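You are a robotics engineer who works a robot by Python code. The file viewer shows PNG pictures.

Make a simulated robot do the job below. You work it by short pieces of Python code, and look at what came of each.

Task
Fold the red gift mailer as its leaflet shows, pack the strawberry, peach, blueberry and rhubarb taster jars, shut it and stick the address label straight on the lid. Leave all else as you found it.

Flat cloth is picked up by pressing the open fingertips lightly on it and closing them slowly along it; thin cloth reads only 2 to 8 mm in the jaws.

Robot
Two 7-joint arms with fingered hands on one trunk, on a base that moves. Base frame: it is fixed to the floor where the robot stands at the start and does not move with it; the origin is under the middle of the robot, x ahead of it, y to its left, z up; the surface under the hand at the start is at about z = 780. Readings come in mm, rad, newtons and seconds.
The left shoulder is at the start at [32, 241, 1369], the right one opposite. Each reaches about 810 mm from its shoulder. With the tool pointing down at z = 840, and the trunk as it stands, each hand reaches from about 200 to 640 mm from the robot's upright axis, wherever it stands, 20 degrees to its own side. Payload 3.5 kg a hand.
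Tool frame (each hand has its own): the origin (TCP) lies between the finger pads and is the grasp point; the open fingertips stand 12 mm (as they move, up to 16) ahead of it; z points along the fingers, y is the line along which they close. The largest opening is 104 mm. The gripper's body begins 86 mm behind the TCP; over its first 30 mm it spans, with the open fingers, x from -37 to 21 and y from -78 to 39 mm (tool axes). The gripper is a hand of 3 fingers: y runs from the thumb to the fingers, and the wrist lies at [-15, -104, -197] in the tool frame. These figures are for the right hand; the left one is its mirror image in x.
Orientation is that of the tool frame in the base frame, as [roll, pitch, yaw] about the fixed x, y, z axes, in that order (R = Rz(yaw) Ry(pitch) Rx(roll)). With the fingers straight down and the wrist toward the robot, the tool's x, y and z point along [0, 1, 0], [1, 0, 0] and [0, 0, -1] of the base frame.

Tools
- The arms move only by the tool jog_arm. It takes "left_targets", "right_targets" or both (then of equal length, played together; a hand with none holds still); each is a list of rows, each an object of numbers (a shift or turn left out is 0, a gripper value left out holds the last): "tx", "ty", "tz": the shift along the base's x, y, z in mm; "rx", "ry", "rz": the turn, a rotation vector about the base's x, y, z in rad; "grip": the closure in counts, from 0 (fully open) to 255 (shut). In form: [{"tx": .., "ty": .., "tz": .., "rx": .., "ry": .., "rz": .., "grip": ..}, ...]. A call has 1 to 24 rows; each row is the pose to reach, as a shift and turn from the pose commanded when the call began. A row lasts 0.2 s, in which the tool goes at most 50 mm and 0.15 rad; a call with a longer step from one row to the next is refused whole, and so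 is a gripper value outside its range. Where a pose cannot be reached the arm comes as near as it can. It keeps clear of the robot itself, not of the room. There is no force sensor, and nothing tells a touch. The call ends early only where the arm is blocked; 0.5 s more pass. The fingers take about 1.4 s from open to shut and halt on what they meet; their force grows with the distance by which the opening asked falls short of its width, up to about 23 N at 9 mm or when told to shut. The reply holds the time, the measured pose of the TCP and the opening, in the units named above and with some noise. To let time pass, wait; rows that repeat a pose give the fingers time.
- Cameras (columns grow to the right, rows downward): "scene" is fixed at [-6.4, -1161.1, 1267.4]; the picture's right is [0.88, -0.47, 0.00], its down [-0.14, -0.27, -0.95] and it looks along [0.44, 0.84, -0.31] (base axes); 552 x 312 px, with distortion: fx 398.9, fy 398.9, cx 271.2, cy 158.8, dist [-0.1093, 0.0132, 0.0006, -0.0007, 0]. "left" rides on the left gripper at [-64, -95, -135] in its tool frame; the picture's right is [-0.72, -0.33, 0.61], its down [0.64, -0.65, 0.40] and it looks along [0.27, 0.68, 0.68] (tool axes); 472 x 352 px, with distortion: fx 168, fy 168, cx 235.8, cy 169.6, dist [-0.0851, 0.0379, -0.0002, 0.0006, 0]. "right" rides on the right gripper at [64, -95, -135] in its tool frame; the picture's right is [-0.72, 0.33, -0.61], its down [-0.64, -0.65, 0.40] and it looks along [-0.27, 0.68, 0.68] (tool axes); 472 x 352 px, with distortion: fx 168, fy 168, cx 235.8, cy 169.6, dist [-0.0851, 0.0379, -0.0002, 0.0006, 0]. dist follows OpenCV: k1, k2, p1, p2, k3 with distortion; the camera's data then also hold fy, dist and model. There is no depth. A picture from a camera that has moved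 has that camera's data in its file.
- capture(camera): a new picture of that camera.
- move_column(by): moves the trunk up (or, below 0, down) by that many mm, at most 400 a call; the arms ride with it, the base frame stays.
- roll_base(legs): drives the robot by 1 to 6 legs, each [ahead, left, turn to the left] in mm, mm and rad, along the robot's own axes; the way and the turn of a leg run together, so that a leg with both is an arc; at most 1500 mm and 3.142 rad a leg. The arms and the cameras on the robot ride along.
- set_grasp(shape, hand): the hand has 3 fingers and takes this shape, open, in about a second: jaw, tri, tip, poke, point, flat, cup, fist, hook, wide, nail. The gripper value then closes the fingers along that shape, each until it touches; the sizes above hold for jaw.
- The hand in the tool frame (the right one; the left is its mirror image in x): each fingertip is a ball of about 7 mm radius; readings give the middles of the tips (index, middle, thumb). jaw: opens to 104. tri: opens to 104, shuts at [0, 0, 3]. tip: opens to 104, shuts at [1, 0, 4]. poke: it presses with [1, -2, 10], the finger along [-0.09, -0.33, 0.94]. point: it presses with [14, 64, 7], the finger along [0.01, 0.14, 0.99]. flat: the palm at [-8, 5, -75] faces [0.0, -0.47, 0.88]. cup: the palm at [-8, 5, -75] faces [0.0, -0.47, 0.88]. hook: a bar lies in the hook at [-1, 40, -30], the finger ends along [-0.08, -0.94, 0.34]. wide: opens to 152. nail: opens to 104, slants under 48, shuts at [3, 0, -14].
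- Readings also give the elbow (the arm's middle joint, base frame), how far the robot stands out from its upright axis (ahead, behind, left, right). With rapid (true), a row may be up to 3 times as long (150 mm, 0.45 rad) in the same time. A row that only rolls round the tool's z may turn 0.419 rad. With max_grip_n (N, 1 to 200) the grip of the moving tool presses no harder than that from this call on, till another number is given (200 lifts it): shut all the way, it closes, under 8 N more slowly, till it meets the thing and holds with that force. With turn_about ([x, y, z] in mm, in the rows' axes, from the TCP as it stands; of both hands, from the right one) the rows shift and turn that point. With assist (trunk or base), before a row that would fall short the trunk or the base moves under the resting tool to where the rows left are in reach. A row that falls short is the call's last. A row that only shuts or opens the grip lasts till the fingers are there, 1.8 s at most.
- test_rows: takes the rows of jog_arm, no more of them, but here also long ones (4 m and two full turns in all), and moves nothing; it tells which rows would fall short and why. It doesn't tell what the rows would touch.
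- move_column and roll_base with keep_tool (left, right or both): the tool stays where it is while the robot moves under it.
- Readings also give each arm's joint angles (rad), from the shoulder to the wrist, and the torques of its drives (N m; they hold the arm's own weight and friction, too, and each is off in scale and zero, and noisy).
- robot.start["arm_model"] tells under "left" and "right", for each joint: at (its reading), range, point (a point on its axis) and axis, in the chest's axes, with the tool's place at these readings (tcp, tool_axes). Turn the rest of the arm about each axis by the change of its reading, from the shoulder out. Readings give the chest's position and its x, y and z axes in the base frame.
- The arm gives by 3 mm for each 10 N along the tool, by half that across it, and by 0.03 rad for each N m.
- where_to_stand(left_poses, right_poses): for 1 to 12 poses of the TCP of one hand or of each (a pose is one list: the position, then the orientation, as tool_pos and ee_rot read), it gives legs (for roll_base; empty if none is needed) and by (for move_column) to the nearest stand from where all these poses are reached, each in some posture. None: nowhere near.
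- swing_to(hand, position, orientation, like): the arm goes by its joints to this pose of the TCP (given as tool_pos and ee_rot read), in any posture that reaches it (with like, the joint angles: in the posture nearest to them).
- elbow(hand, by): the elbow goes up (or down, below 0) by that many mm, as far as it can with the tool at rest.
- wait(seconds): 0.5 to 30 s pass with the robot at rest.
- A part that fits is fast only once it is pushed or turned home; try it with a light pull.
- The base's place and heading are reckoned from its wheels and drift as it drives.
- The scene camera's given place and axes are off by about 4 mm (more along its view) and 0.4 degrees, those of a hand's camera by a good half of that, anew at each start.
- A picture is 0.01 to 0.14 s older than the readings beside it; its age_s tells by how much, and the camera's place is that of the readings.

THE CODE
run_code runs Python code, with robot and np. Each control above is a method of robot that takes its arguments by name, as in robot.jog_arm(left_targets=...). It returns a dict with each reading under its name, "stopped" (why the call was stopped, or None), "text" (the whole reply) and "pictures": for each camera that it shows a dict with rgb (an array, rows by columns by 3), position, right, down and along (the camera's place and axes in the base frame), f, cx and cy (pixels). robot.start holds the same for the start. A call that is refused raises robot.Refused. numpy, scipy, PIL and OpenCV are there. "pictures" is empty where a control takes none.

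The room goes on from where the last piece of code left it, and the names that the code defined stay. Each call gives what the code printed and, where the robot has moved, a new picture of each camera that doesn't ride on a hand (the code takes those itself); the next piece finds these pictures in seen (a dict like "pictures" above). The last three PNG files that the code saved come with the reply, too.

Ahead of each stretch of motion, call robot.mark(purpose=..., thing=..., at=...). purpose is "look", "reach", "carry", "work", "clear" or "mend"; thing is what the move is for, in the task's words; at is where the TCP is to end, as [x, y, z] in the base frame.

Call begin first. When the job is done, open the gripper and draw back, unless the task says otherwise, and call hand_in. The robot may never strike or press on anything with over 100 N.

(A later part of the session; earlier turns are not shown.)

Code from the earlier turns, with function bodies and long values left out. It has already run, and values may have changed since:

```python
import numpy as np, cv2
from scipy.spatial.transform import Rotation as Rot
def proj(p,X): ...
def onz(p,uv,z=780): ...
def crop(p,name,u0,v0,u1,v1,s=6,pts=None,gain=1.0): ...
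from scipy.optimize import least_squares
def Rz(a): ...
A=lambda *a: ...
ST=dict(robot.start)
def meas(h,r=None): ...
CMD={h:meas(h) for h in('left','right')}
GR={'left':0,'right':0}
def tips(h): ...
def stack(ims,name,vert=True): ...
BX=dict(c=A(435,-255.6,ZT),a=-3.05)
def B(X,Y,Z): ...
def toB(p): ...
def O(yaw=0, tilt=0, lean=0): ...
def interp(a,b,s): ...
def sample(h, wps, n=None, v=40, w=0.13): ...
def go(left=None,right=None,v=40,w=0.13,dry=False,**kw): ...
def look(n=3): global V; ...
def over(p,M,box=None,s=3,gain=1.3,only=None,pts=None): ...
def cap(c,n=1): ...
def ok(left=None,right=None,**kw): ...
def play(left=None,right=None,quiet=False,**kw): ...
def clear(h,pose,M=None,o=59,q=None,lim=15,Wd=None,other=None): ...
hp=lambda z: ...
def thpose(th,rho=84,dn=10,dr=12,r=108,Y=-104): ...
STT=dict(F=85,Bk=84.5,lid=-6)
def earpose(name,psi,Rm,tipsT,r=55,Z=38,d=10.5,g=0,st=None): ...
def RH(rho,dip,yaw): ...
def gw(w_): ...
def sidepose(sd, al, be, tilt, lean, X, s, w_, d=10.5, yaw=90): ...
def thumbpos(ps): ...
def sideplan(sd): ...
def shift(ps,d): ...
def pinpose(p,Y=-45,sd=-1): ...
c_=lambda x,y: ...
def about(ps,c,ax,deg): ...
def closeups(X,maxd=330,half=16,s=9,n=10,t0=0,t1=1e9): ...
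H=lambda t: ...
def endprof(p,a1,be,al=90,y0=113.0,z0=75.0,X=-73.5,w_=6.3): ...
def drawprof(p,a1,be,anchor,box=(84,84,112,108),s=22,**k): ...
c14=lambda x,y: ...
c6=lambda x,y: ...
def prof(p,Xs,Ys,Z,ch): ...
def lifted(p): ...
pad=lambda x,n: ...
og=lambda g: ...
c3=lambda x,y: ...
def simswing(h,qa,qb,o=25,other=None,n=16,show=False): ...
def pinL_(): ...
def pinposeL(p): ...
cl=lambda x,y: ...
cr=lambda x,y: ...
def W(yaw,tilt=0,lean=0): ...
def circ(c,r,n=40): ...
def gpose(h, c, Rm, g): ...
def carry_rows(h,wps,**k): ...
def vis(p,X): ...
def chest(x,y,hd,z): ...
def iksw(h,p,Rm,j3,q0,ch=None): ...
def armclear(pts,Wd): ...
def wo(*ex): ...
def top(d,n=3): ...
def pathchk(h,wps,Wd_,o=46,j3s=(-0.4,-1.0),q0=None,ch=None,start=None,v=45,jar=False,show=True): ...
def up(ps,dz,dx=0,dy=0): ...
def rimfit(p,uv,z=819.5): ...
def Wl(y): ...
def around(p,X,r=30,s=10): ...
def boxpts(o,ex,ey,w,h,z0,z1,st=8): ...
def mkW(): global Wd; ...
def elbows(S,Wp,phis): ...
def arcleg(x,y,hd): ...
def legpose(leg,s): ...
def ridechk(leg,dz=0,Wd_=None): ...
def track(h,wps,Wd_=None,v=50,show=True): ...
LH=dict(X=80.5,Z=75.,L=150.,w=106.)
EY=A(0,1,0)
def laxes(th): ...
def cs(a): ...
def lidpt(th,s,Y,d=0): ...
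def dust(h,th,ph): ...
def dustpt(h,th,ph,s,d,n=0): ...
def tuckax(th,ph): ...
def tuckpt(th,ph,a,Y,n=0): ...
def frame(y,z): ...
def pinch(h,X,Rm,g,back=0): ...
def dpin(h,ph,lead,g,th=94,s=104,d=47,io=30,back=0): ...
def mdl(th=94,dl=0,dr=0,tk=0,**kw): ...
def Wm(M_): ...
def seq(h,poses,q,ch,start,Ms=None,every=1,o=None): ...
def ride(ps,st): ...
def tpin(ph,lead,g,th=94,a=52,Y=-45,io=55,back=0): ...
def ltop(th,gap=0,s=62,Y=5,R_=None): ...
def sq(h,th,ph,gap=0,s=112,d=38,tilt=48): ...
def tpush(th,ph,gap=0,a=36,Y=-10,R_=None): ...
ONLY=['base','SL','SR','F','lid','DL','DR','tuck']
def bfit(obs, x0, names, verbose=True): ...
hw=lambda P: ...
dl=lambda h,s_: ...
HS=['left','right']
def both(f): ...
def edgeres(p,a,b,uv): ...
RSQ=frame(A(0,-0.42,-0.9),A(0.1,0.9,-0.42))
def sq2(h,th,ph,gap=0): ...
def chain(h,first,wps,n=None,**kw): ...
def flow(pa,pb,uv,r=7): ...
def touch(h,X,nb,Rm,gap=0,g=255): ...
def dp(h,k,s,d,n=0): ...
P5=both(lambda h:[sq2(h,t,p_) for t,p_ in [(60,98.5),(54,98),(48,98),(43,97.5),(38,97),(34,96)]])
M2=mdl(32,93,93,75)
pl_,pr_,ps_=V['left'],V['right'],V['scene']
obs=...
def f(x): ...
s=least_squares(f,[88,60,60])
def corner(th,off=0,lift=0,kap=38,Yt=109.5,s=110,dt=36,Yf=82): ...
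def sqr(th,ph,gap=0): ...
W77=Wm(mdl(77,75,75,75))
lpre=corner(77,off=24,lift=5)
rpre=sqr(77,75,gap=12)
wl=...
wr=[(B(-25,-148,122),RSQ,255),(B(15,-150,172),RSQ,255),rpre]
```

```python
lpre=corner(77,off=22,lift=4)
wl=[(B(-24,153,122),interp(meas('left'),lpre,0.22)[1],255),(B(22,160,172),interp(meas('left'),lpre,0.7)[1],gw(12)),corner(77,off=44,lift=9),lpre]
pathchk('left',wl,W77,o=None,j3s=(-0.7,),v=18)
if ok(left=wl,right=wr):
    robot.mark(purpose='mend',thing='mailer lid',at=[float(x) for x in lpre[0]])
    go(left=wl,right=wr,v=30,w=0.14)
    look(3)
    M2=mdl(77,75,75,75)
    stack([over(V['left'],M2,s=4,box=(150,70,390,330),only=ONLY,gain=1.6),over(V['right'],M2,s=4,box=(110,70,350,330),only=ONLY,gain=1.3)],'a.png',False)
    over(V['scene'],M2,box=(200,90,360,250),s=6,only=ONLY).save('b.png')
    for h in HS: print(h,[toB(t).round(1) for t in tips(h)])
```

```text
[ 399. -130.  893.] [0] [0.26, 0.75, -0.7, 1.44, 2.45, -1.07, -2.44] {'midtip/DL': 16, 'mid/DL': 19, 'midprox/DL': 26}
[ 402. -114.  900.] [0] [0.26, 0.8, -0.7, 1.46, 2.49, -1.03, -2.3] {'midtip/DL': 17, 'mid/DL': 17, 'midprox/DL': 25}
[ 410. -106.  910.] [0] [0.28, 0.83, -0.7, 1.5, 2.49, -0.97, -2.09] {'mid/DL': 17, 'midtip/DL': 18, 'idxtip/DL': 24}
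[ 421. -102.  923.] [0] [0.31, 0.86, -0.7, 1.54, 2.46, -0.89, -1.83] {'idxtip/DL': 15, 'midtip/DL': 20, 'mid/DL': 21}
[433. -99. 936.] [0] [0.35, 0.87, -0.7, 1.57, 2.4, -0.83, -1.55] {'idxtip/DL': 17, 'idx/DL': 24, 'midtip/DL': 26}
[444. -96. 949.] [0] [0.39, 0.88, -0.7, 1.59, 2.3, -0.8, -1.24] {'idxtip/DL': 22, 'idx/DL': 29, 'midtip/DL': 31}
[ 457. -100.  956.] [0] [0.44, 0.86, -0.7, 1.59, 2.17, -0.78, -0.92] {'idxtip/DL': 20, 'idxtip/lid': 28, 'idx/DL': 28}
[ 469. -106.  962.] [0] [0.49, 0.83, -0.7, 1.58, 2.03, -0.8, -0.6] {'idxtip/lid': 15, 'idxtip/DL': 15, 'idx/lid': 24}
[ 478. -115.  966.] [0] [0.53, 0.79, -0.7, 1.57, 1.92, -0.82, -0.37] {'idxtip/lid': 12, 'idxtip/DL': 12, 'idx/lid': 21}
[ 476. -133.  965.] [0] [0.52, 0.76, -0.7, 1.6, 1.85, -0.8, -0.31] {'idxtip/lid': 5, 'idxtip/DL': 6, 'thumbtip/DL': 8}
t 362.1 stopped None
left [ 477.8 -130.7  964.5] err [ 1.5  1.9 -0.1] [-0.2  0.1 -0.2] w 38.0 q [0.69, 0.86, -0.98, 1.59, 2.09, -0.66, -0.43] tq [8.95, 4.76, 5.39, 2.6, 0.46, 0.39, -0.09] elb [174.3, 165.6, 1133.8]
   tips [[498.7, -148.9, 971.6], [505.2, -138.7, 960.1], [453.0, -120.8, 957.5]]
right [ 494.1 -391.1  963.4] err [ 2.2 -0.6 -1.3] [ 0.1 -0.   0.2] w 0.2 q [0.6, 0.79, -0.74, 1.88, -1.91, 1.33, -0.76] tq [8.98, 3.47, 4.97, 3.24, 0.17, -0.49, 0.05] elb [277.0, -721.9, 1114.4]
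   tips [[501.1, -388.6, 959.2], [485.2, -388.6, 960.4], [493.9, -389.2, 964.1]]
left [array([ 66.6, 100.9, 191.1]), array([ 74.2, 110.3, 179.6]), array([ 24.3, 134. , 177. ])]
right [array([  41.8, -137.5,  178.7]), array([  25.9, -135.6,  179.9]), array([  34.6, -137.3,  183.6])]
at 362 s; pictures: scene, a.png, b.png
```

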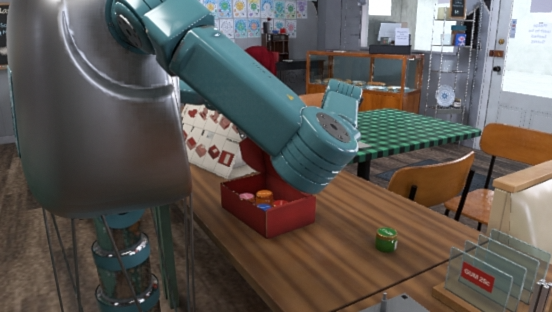

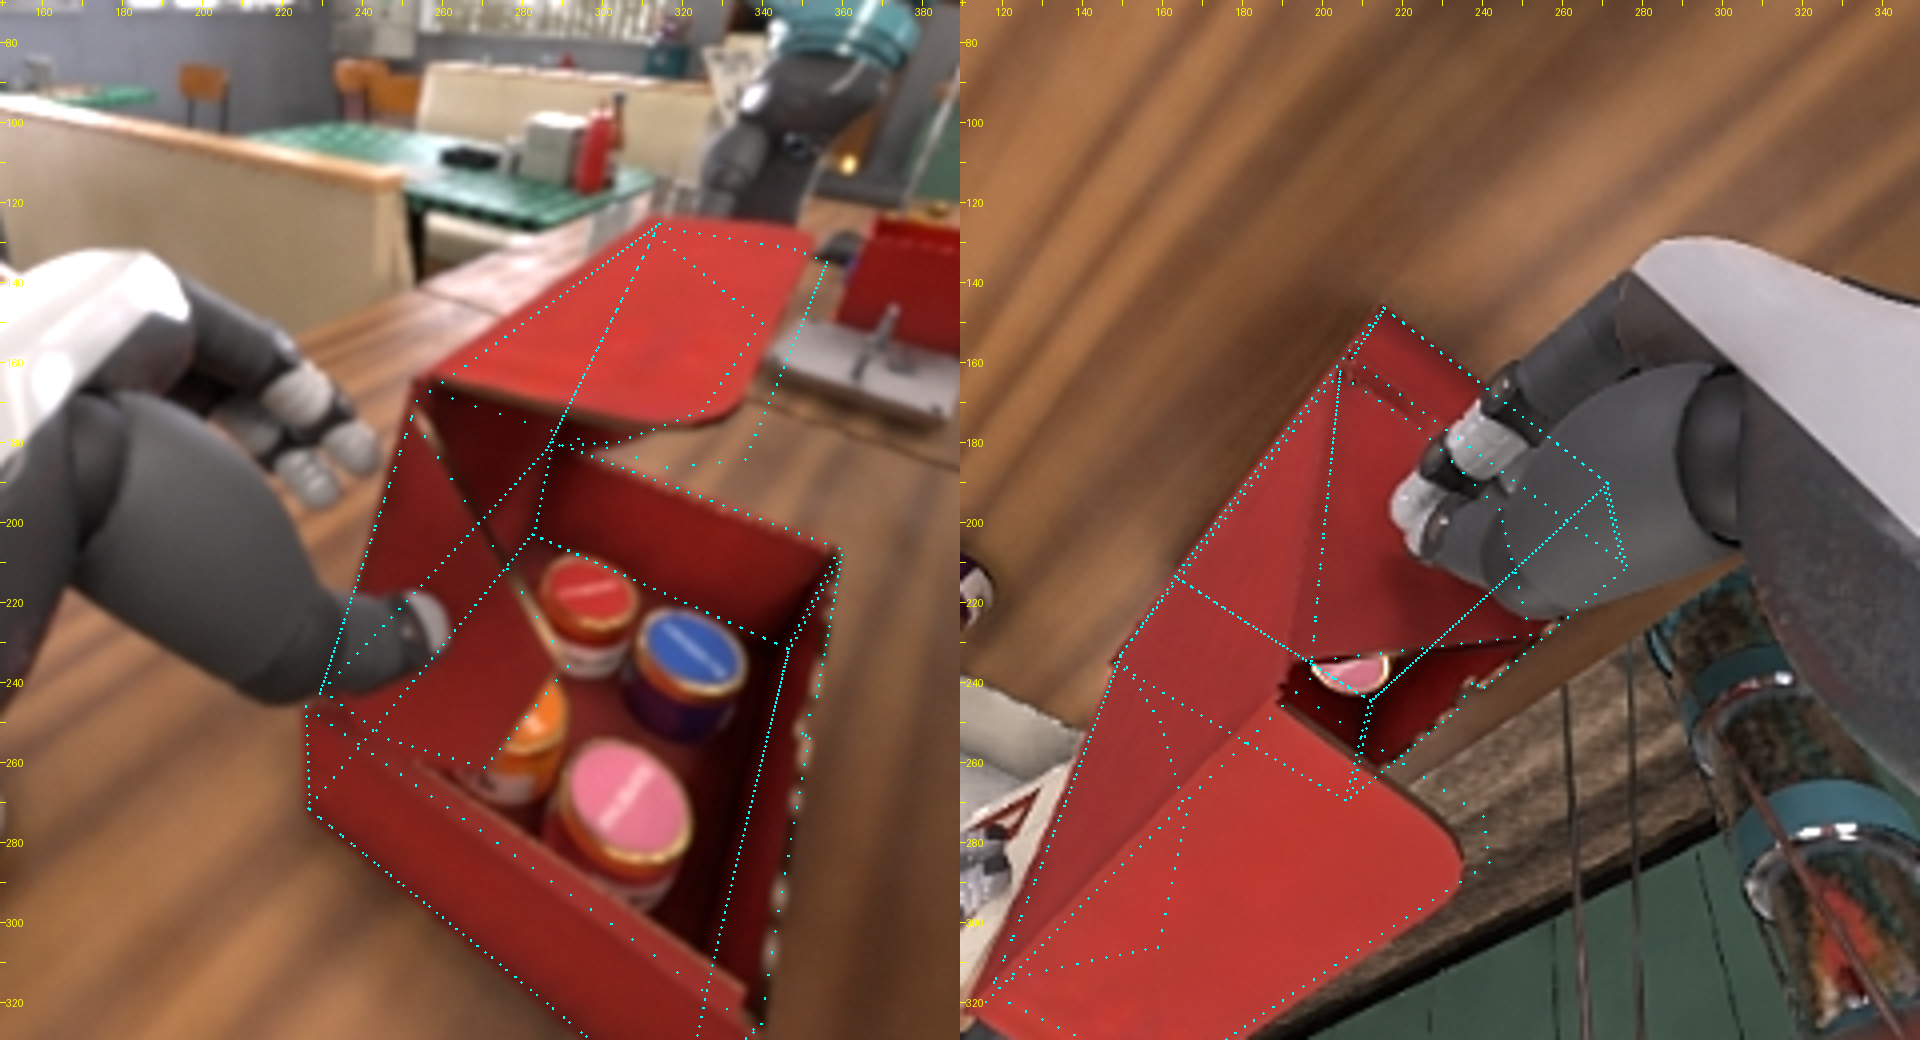

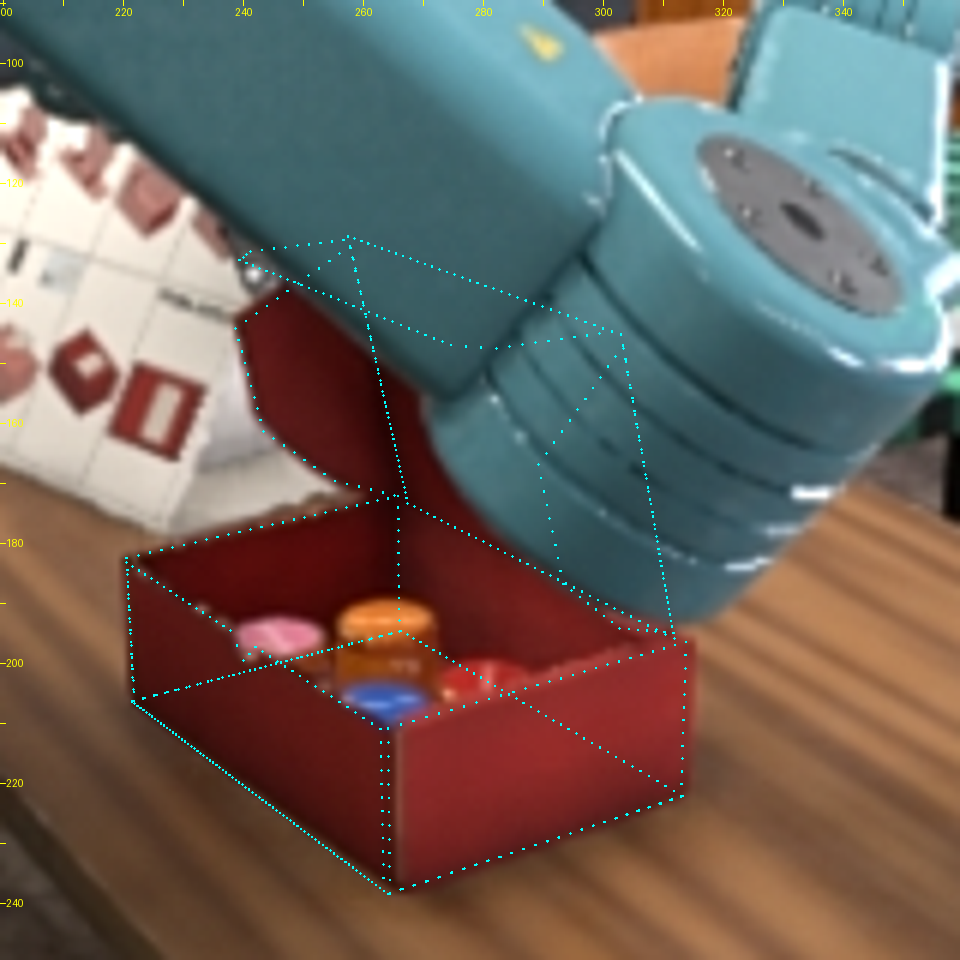

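```python
LH['X']=78.5
sch=[(77.5,10,2,81),(75,1,0.5,91),(70,-1,0,94.5),(63,-1,0,94.5),(56,-1,0,94.5),(50,-1,0,94.5),(45,-1,0,94.5)]
La=[corner(t,o_,l_) for t,o_,l_,p_ in sch]; Ra=[sqr(t,p_) for t,o_,l_,p_ in sch]
Lb=[corner(t,-0.5) for t in [39,34,31]]; Rb=[sqr(t,94) for t in [39,34,31]]
ps0=V['scene']; uv0=proj(ps0,B(-78,115,0))
if ok(left=La+Lb,right=Ra+Rb):
    robot.mark(purpose='work',thing='mailer lid',at=[float(x) for x in Lb[-1][0]])
    play(left=La,right=Ra,quiet=True)
    Vm={c:cap(c,1) for c in ['scene','left','right']}; d=flow(ps0,Vm['scene'],uv0); e=meas('left')[0]-CMD['left'][0]; print(ST['t'],d,e,ST['left_gripper_width'])
    if np.linalg.norm(d)<1.2 and np.linalg.norm(e)<5:
        play(left=Lb,right=Rb)
    look(2)
    M2=mdl(31,93,93,71)
    stack([over(V['left'],M2,s=4,box=(150,70,390,330),only=ONLY,gain=1.6),over(V['right'],M2,s=4,box=(110,70,350,330),only=ONLY,gain=1.3)],'a.png',False)
    stack([crop(Vm['left'],None,150,70,390,330,3,gain=1.6),crop(Vm['right'],None,110,70,350,330,3,gain=1.3)],'b.png',False)
    for h in HS: print(h,[toB(t).round(1) for t in tips(h)])
```

```text
363.9 [-0.2 -0.3] [-0.5  2.5 -0.7] 38.6
t 365.0 stopped None
left [ 407.7 -161.6  902.3] err [-0.2  1.5 -1.7] [-0.   0.1  0.5] w 40.9 q [-0.08, 0.58, -0.4, 1.73, 2.22, -0.61, -1.72] tq [2.54, 3.33, 2.08, 3.78, 0.2, -0.28, 0.02] elb [33.2, 91.3, 1037.8]
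   tips [[417.9, -179.6, 920.2], [430.4, -169.9, 918.2], [395.3, -150.4, 879.5]]
right [ 420.7 -374.7  886.2] err [ 1.3 -0.  -0.4] [-0.1 -0.2  0.3] w 0.2 q [0.35, 0.79, -0.81, 1.98, -2.13, 1.15, -0.7] tq [6.53, 3.03, 3.72, 4.78, 0.42, -0.47, 0.04] elb [226.1, -727.2, 1085.4]
   tips [[426.8, -372.0, 882.3], [410.8, -372.4, 884.4], [420.0, -373.5, 886.6]]
left [array([-17.2,  79.5, 139.7]), array([ -3.7,  87.9, 137.7]), array([-36.4, 111.1,  99. ])]
right [array([ -30.2, -112.6,  101.8]), array([ -46.1, -111.1,  103.9]), array([ -37. , -113.3,  106.1])]
at 365 s; pictures: scene, a.png, b.png
```

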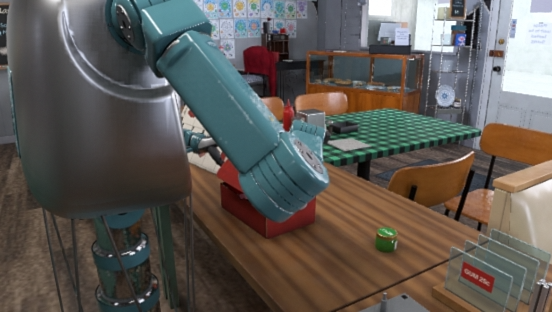

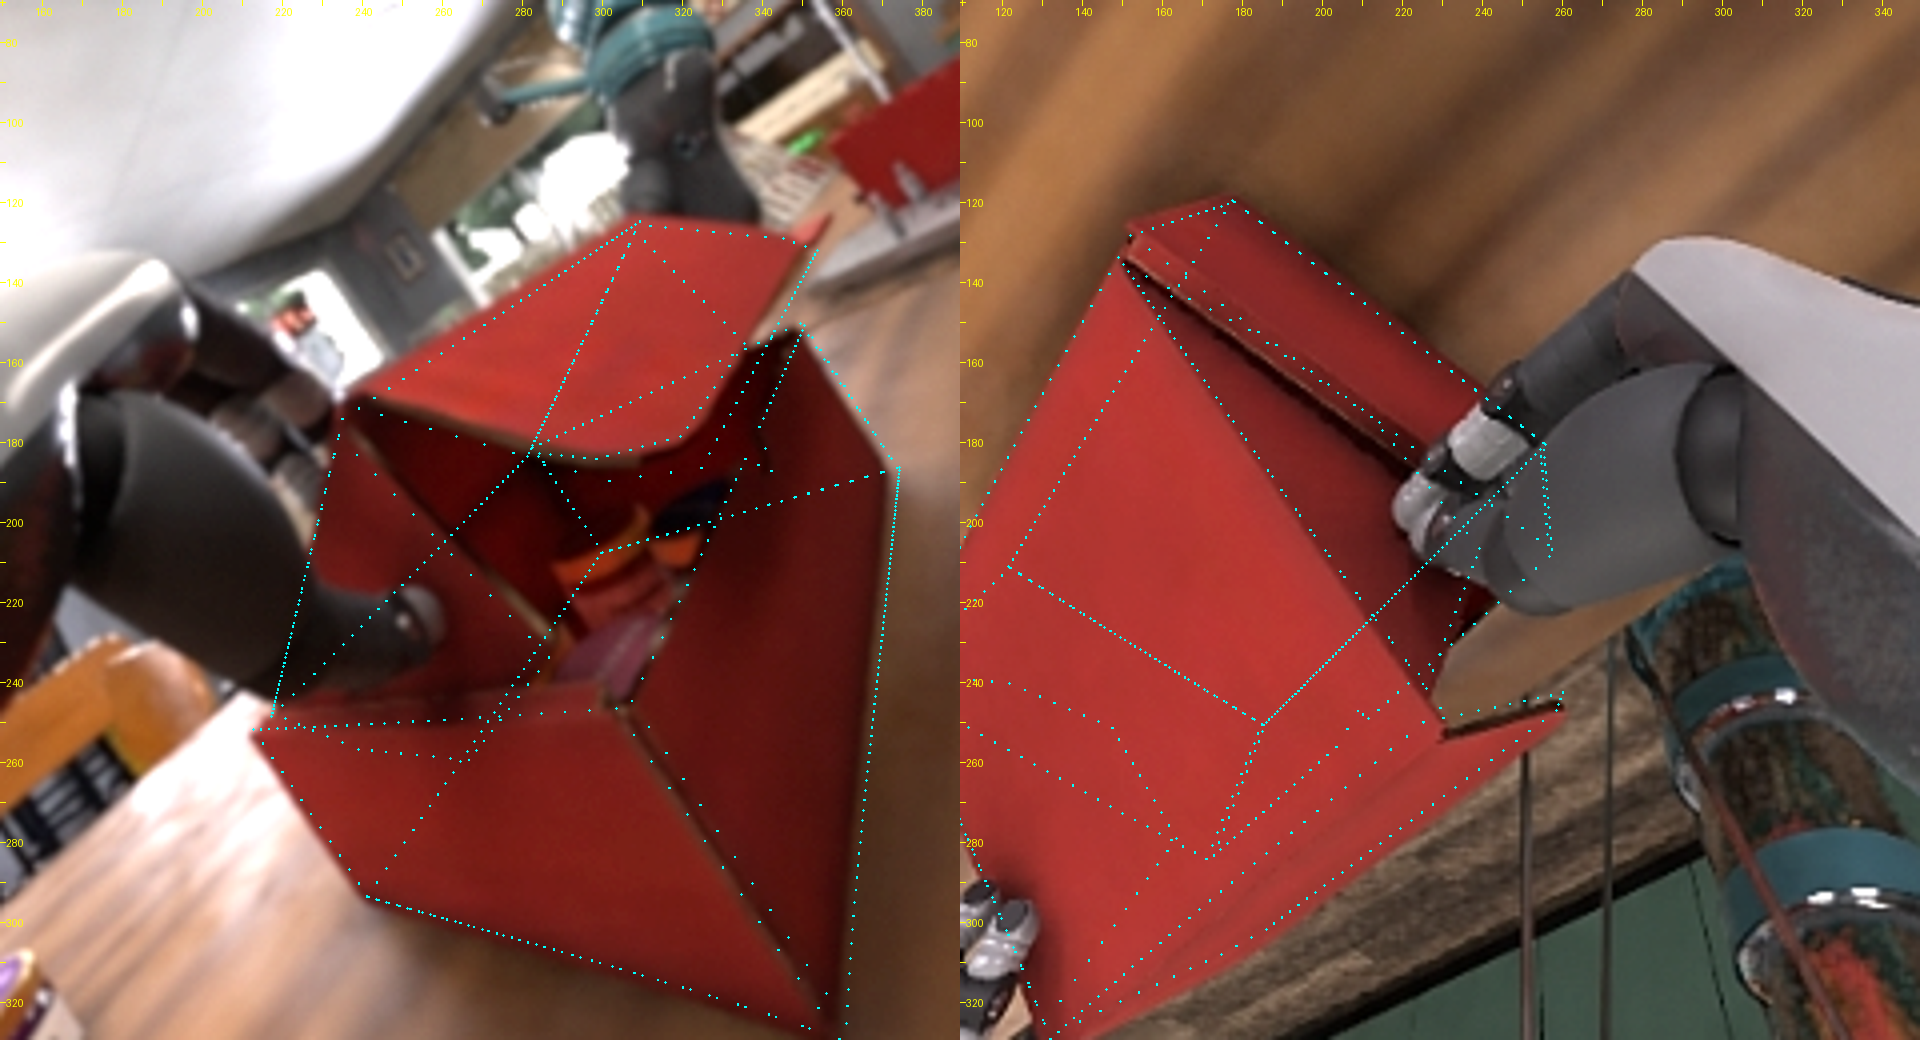

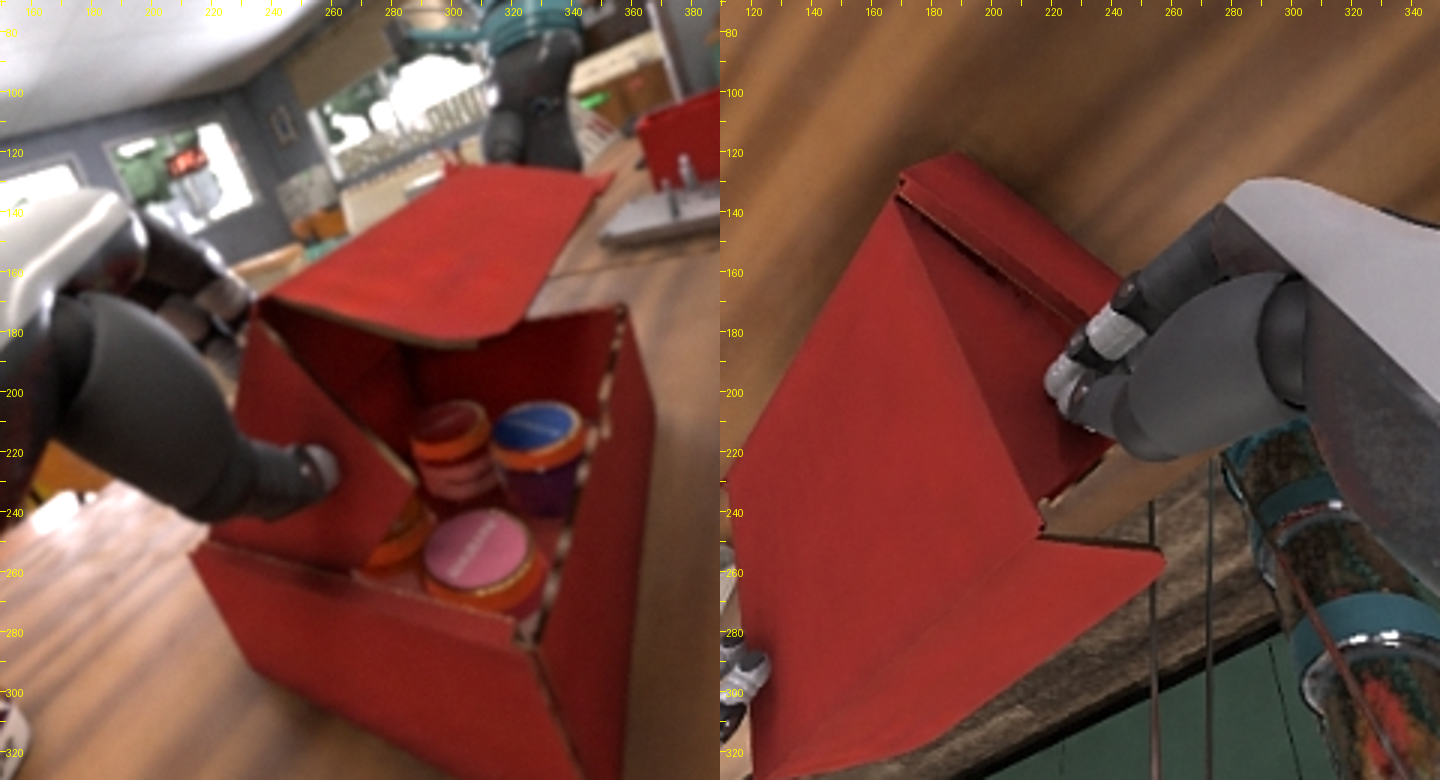

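```python
IDX=np.array(ST['left_fingertips'][0]); print(ST['left_fingertips'])
RL=O(-90,-3,-8)
gL=GR['left']
def lpress(th,s=66,Y=0,Rm=None,gap=0): 
    return (B(*lidpt(th,s,Y,-8.5-gap))-(RL if Rm is None else Rm)@IDX,RL if Rm is None else Rm,gL)
ti=toB(tips('left')[0])-A(LH['X'],0,LH['Z']); print('idx r,angle',np.hypot(ti[0],ti[2]),np.degrees(np.arctan2(ti[2],-ti[0]))-np.degrees(np.arcsin(8.5/np.hypot(ti[0],ti[2]))))
R1=CMD['left'][1]
Lc=[lpress(31.3,115-49*k,79-79*k,interp((A(0,0,0),R1),(A(0,0,0),RL),f_)[1],gap=0.7) for f_,k in zip([.13,.26,.39,.52,.65,.78,.9,1,1],[0,0,0.02,0.06,0.13,0.25,0.48,0.76,1])]
print('rot',np.degrees(Rot.from_matrix(RL@R1.T).magnitude()))
RT=frame(A(-0.24,-0.44,-0.87),A(0.42,0.75,-0.5))
def tpush(th,ph,gap=0,a=37,Y=-5): return touch('right',tuckpt(th,ph,a,Y),tuckax(th,ph)[1],RT,gap)
wr=[(B(-42,-132,112),RSQ,255),(B(-92,-128,148),interp((A(0,0,0),RSQ),(A(0,0,0),RT),0.7)[1],255),tpush(31.5,71,gap=20,Y=-75),tpush(31.5,71,gap=9)]
W31=Wm(mdl(31.5,90,90,71))
for ps in Lc: print(toB(ps[0]).round(),top(clear('left',ps,None,o=27.5,Wd=W31,lim=14),5))
pathchk('right',wr,W31,o=2,j3s=(-0.8,),v=24)
track('left',Lc,W31)
Rd=[tpush(t,p_) for t,p_ in [(31.5,80),(31,92),(30,101),(27,103),(23,103)]]
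print(top(clear('right',Rd[-1],None,o=2,Wd=Wm(mdl(23,90,90,102)),lim=20),8))
print(ok(left=Lc+[lpress(23),lpress(0)],right=wr+Rd))
```

```text
[[-5.3, 26.6, 3.8], [10.7, 26.6, 3.9], [-0.1, -28.1, 2.9]]
idx r,angle 115.817552788862 30.04883797187218
rot 62.89400107888122
[-22. 101. 127.] {'thumbtip/DL': 1, 'idxtip/lid': 2, 'idx/lid': 8, 'midtip/lid': 8, 'thumb/DL': 12}
[-20. 103. 130.] {'idxtip/lid': 2, 'thumbtip/DL': 6, 'midtip/lid': 8, 'idx/lid': 9}
[-18. 103. 132.] {'idxtip/lid': 2, 'thumbtip/DL': 9, 'midtip/lid': 9, 'idx/lid': 10}
[-15. 101. 134.] {'idxtip/lid': 2, 'thumbtip/DL': 9, 'midtip/lid': 9, 'idx/lid': 11, 'thumbtip/lid': 12}
[-10.  96. 135.] {'idxtip/lid': 2, 'thumbtip/lid': 6, 'thumbtip/DL': 6, 'midtip/lid': 9, 'idx/lid': 12}
[ -3.  87. 135.] {'thumbtip/lid': -1, 'thumbtip/DL': -1, 'idxtip/lid': 2, 'midtip/lid': 9, 'thumb/lid': 11}
[  9.  68. 132.] {'thumbtip/lid': 1, 'idxtip/lid': 2, 'thumbtip/DL': 5, 'midtip/lid': 8, 'idx/lid': 13}
[ 23.  45. 127.] {'idxtip/lid': 2, 'thumbtip/lid': 7, 'midtip/lid': 8, 'idx/lid': 13}
[ 33.  26. 121.] {'idxtip/lid': 2, 'thumbtip/lid': 7, 'midtip/lid': 8, 'idx/lid': 13}
[ 414. -393.  895.] [0] [0.33, 0.87, -0.8, 2.04, -2.1, 1.13, -0.67] {'thumbtip/DR': 14, 'midtip/DR': 14, 'idxtip/DR': 16}
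[ 395. -393.  908.] [0] [0.29, 0.91, -0.8, 2.18, -2.21, 1.15, -0.44] {'idxtip/DR': 16, 'thumbtip/DR': 17, 'midtip/tuck': 18}
[ 377. -394.  922.] [0] [0.24, 0.93, -0.8, 2.31, -2.32, 1.21, -0.22] {'thumbtip/tuck': 21, 'midtip/tuck': 21, 'idxtip/tuck': 22}
[ 364. -384.  930.] [0] [0.21, 0.87, -0.8, 2.39, -2.43, 1.31, -0.07] {'idxtip/tuck': 20, 'thumbtip/tuck': 22, 'midtip/tuck': 25}
[ 357. -362.  932.] [0] [0.19, 0.74, -0.8, 2.41, -2.53, 1.44, -0.01] {'idxtip/tuck': 17, 'thumbtip/tuck': 23, 'idx/tuck': 24}
[ 351. -340.  934.] [0] [0.16, 0.6, -0.8, 2.41, -2.64, 1.57, 0.02] {'idxtip/tuck': 21, 'thumbtip/tuck': 27, 'idx/tuck': 28}
[ 351. -317.  932.] [0] [0.14, 0.48, -0.8, 2.37, -2.71, 1.62, -0.02] {'idxtip/tuck': 18, 'thumbtip/tuck': 23, 'idx/tuck': 24}
[ 351. -295.  929.] [0] [0.12, 0.37, -0.8, 2.32, -2.78, 1.67, -0.07] {'idxtip/tuck': 14, 'thumbtip/tuck': 20, 'idx/tuck': 20}
[ 350. -272.  926.] [0] [0.14, 0.29, -0.84, 2.27, -2.83, 1.68, -0.06] {'idxtip/tuck': 11, 'thumbtip/tuck': 16, 'idx/tuck': 17}
[ 411. -158.  908.] 0 [0.09, 0.74, -0.57, 1.79, 2.03, -0.56, -1.43] [  70.  132. 1065.] {'fore/lid': 157, 'fore/DL': 159}
[ 414. -157.  912.] 0 [0.28, 0.81, -0.71, 1.82, 1.79, -0.62, -1.13] [ 107.  150. 1085.] {'fore/lid': 159, 'fore/DL': 161}
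[ 419. -159.  915.] 0 [0.46, 0.79, -0.81, 1.81, 1.6, -0.79, -0.91] [ 144.  148. 1095.] {'fore/lid': 160, 'fore/DL': 162}
[ 428. -167.  916.] 0 [0.63, 0.71, -0.91, 1.75, 1.49, -0.98, -0.79] [ 187.  132. 1101.] {'fore/leaflet': 159, 'fore/lid': 160}
[ 446. -188.  913.] 0 [0.8, 0.54, -1.02, 1.6, 1.42, -1.16, -0.74] [ 239.   95. 1108.] {'fore/lid': 159, 'fore/DL': 159}
[ 473. -227.  902.] 0 [0.91, 0.34, -1.09, 1.36, 1.38, -1.24, -0.76] [ 282.   40. 1114.] {'fore/lid': 149, 'fore/DL': 150}
{'idxtip/tuck': 1, 'thumbtip/tuck': 6, 'idx/tuck': 7, 'thumb/tuck': 11, 'thumb/lid': 15, 'idxtip/F': 15, 'midtip/tuck': 15, 'idx/F': 17}
True
at 365 s; pictures: scene
```

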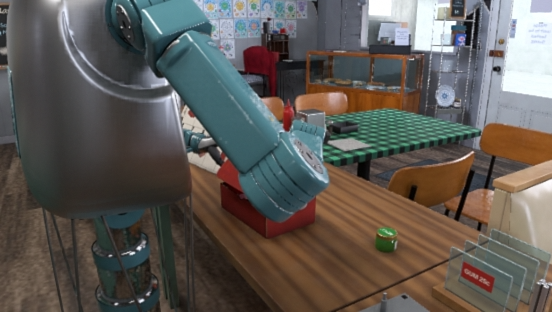

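```python
def lpress(th,s=66,Y=-8,Rm=None,gap=0): 
    return (B(*lidpt(th,s,Y,-7-gap))-(RL if Rm is None else Rm)@IDX,RL if Rm is None else Rm,gL)
Lc=[lpress(31.3,115-49*k,79-87*k,interp((A(0,0,0),R1),(A(0,0,0),RL),f_)[1],gap=1) for f_,k in zip([.13,.26,.39,.52,.65,.78,.9,1,1],[0,0,0,0.02,0.05,0.12,0.32,0.68,1])]
def tpush(th,ph,gap=0,a=37,Y=-18): return touch('right',tuckpt(th,ph,a,Y),tuckax(th,ph)[1],RT,gap)
wr=[(B(-42,-132,112),RSQ,255),(B(-92,-128,148),interp((A(0,0,0),RSQ),(A(0,0,0),RT),0.7)[1],255),tpush(31.5,71,gap=20,Y=-75),tpush(31.5,71,gap=9)]
Rs=sample('right',wr,9)
robot.mark(purpose='reach',thing='tuck flap of the mailer lid',at=[float(x) for x in wr[-1][0]])
play(left=Lc,right=Rs)
look(3)
M2=mdl(31.5,90,90,71)
stack([over(V['left'],M2,s=4,box=(150,60,390,320),only=ONLY,gain=1.4),over(V['right'],M2,s=4,box=(90,70,330,330),only=ONLY,gain=1.3)],'a.png',False)
over(V['scene'],M2,box=(200,120,330,250),s=8,only=ONLY).save('b.png')
for h in HS: print(h,[toB(t).round(1) for t in tips(h)])
```

```text
t 367.7 stopped None
left [ 471.3 -233.6  900.1] err [-2.5  1.2 -0.4] [0.1 0.2 0.2] w 38.7 q [0.96, 0.34, -1.18, 1.34, 1.43, -1.18, -0.74] tq [10.03, -1.12, 3.83, 2.44, 0.38, 0.29, -0.01] elb [292.0, 38.9, 1126.5]
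   tips [[467.0, -258.5, 895.3], [484.3, -258.5, 893.3], [467.5, -205.6, 898.8]]
right [ 353.1 -282.3  924.8] err [ 1.3  2.5 -1.3] [-0.1 -0.2 -0.2] w 0.2 q [0.28, 0.44, -0.97, 2.27, -2.73, 1.59, 0.11] tq [4.7, 0.12, 2.39, 4.91, 0.0, -0.47, -0.02] elb [211.7, -637.9, 1025.0]
   tips [[359.5, -282.7, 920.5], [344.9, -276.2, 923.2], [353.0, -280.9, 925.1]]
left [array([ 22.6,  -4.4, 114.8]), array([ 39.8,  -6.3, 112.8]), array([ 29.1,  48.1, 118.3])]
right [array([-87. , -16.2, 140. ]), array([-100.7,   -8.1,  142.7]), array([-93.2, -13.7, 144.6])]
at 368 s; pictures: scene, a.png, b.png
```

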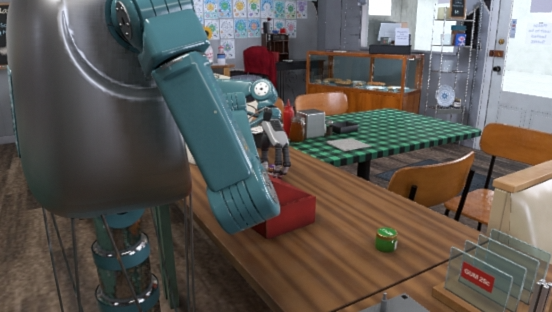

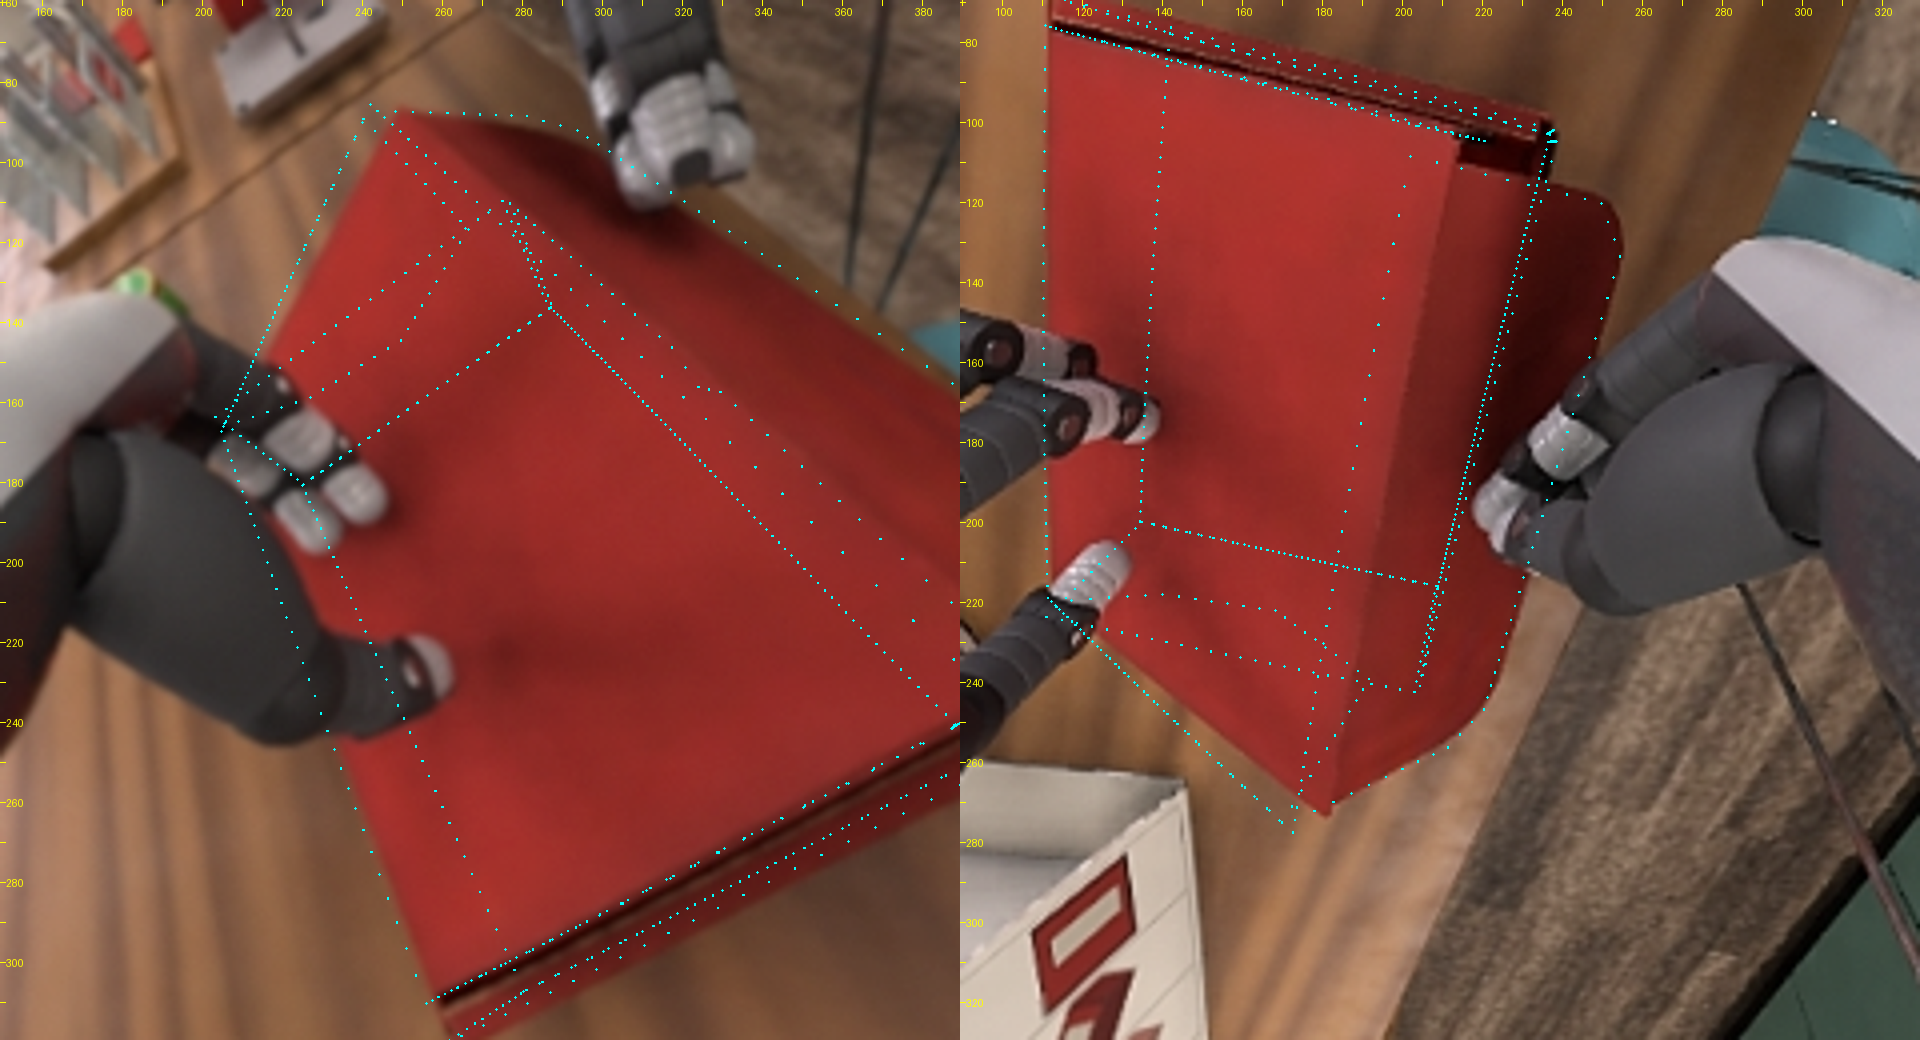

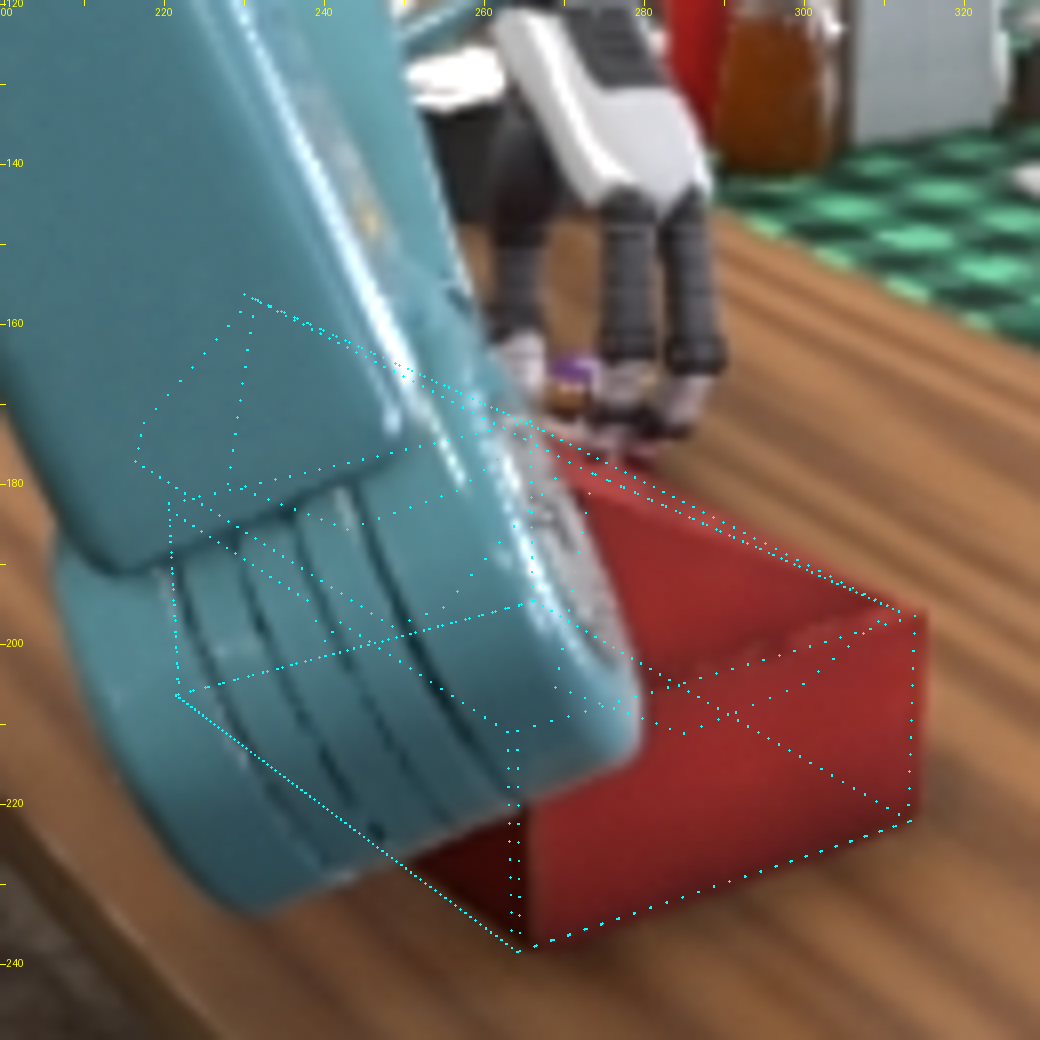

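```python
pl_,pr_=V['left'],V['right']
def f(x):
    th,L,ph,T,Z=x; oL,oZ=LH['L'],LH['Z']; LH['L']=L; LH['Z']=Z; o=[]
    for p,X,uv in [(pl_,lidpt(th,L,-105,-1.5),(248.8,86.3)),(pr_,lidpt(th,L,-105,-1.5),(215,105)),(pr_,lidpt(th,L,105,-1.5),(181.5,273.7)),(pl_,lidpt(th,0,105,-1.5),(259.5,310.3))]: o+=list(proj(p,B(*X))-uv)
    o.append(edgeres(pl_,B(*lidpt(th,L,-100,-1.5)),B(*lidpt(th,L,100,-1.5)),(389,207)))
    a,b=B(*tuckpt(th,ph,T,-80,-1)),B(*tuckpt(th,ph,T,80,-1))
    o+=[edgeres(pl_,a,b,(324.5,113.3)),edgeres(pl_,a,b,(389,157)),edgeres(pr_,a,b,(255.3,130.8)),edgeres(pr_,a,b,(224.5,239.5))]
    o+=[0.5*(T-69.5),0.3*(Z-75)]; LH['L'],LH['Z']=oL,oZ
    return o
s=least_squares(f,[30,150,72,69,75]); print(s.x,s.fun.round(1))
print('front wall right top corner',toB(onz(pr_,(239,100),780.5+76)))
ti=toB(tips('left')[0]); es,ed=laxes(s.x[0]); print('left index above lid mid-plane',-(ti-A(LH['X'],0,s.x[4]))@ed)
```

```text
[ 29.6 156.4  74.5  68.   66.2] [ 1.  -0.9 -0.3  0.2 -0.5  0.2 -2.9 -1.6 -0.6 -0.5 -0.8  1.7 -0.4 -0.7 -2.6]
front wall right top corner [ -77.6 -117.    76. ]
left index above lid mid-plane 14.729692604625427
at 368 s; pictures: none, as the robot has not moved
```

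```python
LH['L']=152.
Lnow=CMD['left']+(gL,)
def lrot(dth): return (about(Lnow,B(LH['X'],0,LH['Z']),Rz(BX['a'])@EY,-dth)[0],RL,gL)
print(toB(lrot(5)[0])-toB(Lnow[0]))
Rd=[tpush(29,p_) for p_ in [74,84,94,102,107]]
Ld=[lrot(d) for d in [0,0.2,0.5,0.8,1.0]]
robot.mark(purpose='work',thing='tuck flap of the mailer lid',at=[float(x) for x in Rd[-1][0]])
play(left=Ld,right=Rd)
look(2)
def lidlines(th,ph):
    return [B(*tuckpt(th,ph,69,Y,-1.5)) for Y in range(-85,86,10)]+[B(*lidpt(th,152+1.5,Y,-1.5)) for Y in range(-105,106,15)]
M2=mdl(28.5,90,90,104)
stack([over(V['left'],M2,s=4,box=(200,60,440,320),only=['F','SL','SR'],gain=1.4,pts=lidlines(28.5,104)),over(V['right'],M2,s=5,box=(130,70,320,280),only=['F','SL','SR'],gain=1.5,pts=lidlines(28.5,104))],'a.png',False)
crop(V['right'],'b.png',170,80,290,270,6,gain=2)
for h in HS: print(h,[toB(t).round(1) for t in tips(h)])
```

```text
[-3.8  0.  -4.2]
t 369.0 stopped None
left [ 471.5 -233.9  899. ] err [-1.5  1.  -0.7] [-0.1 -0.2  0.2] w 40.0 q [0.96, 0.34, -1.18, 1.34, 1.43, -1.17, -0.75] tq [9.94, 0.3, 3.92, 2.46, 0.39, -0.09, -0.01] elb [285.9, 41.8, 1125.7]
   tips [[467.9, -261.8, 894.2], [484.6, -258.8, 892.4], [467.7, -205.9, 897.6]]
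right [ 369.1 -284.1  896.1] err [ 0.9 -1.3 -1.6] [-0.2  0.1 -0.2] w 0.2 q [0.28, 0.45, -0.97, 2.16, -2.72, 1.48, 0.06] tq [7.03, -0.49, 3.69, 4.43, -0.65, -0.8, 0.04] elb [207.5, -642.4, 1030.3]
   tips [[375.5, -284.5, 891.8], [360.9, -278.0, 894.5], [369.0, -282.7, 896.4]]
left [array([ 23.2,  -7.7, 113.7]), array([ 40. ,  -6.7, 111.9]), array([ 29.3,  47.8, 117.1])]
right [array([-71.3, -19.8, 111.3]), array([-85. , -11.7, 114. ]), array([-77.5, -17.3, 115.9])]
at 369 s; pictures: scene, a.png, b.png
```

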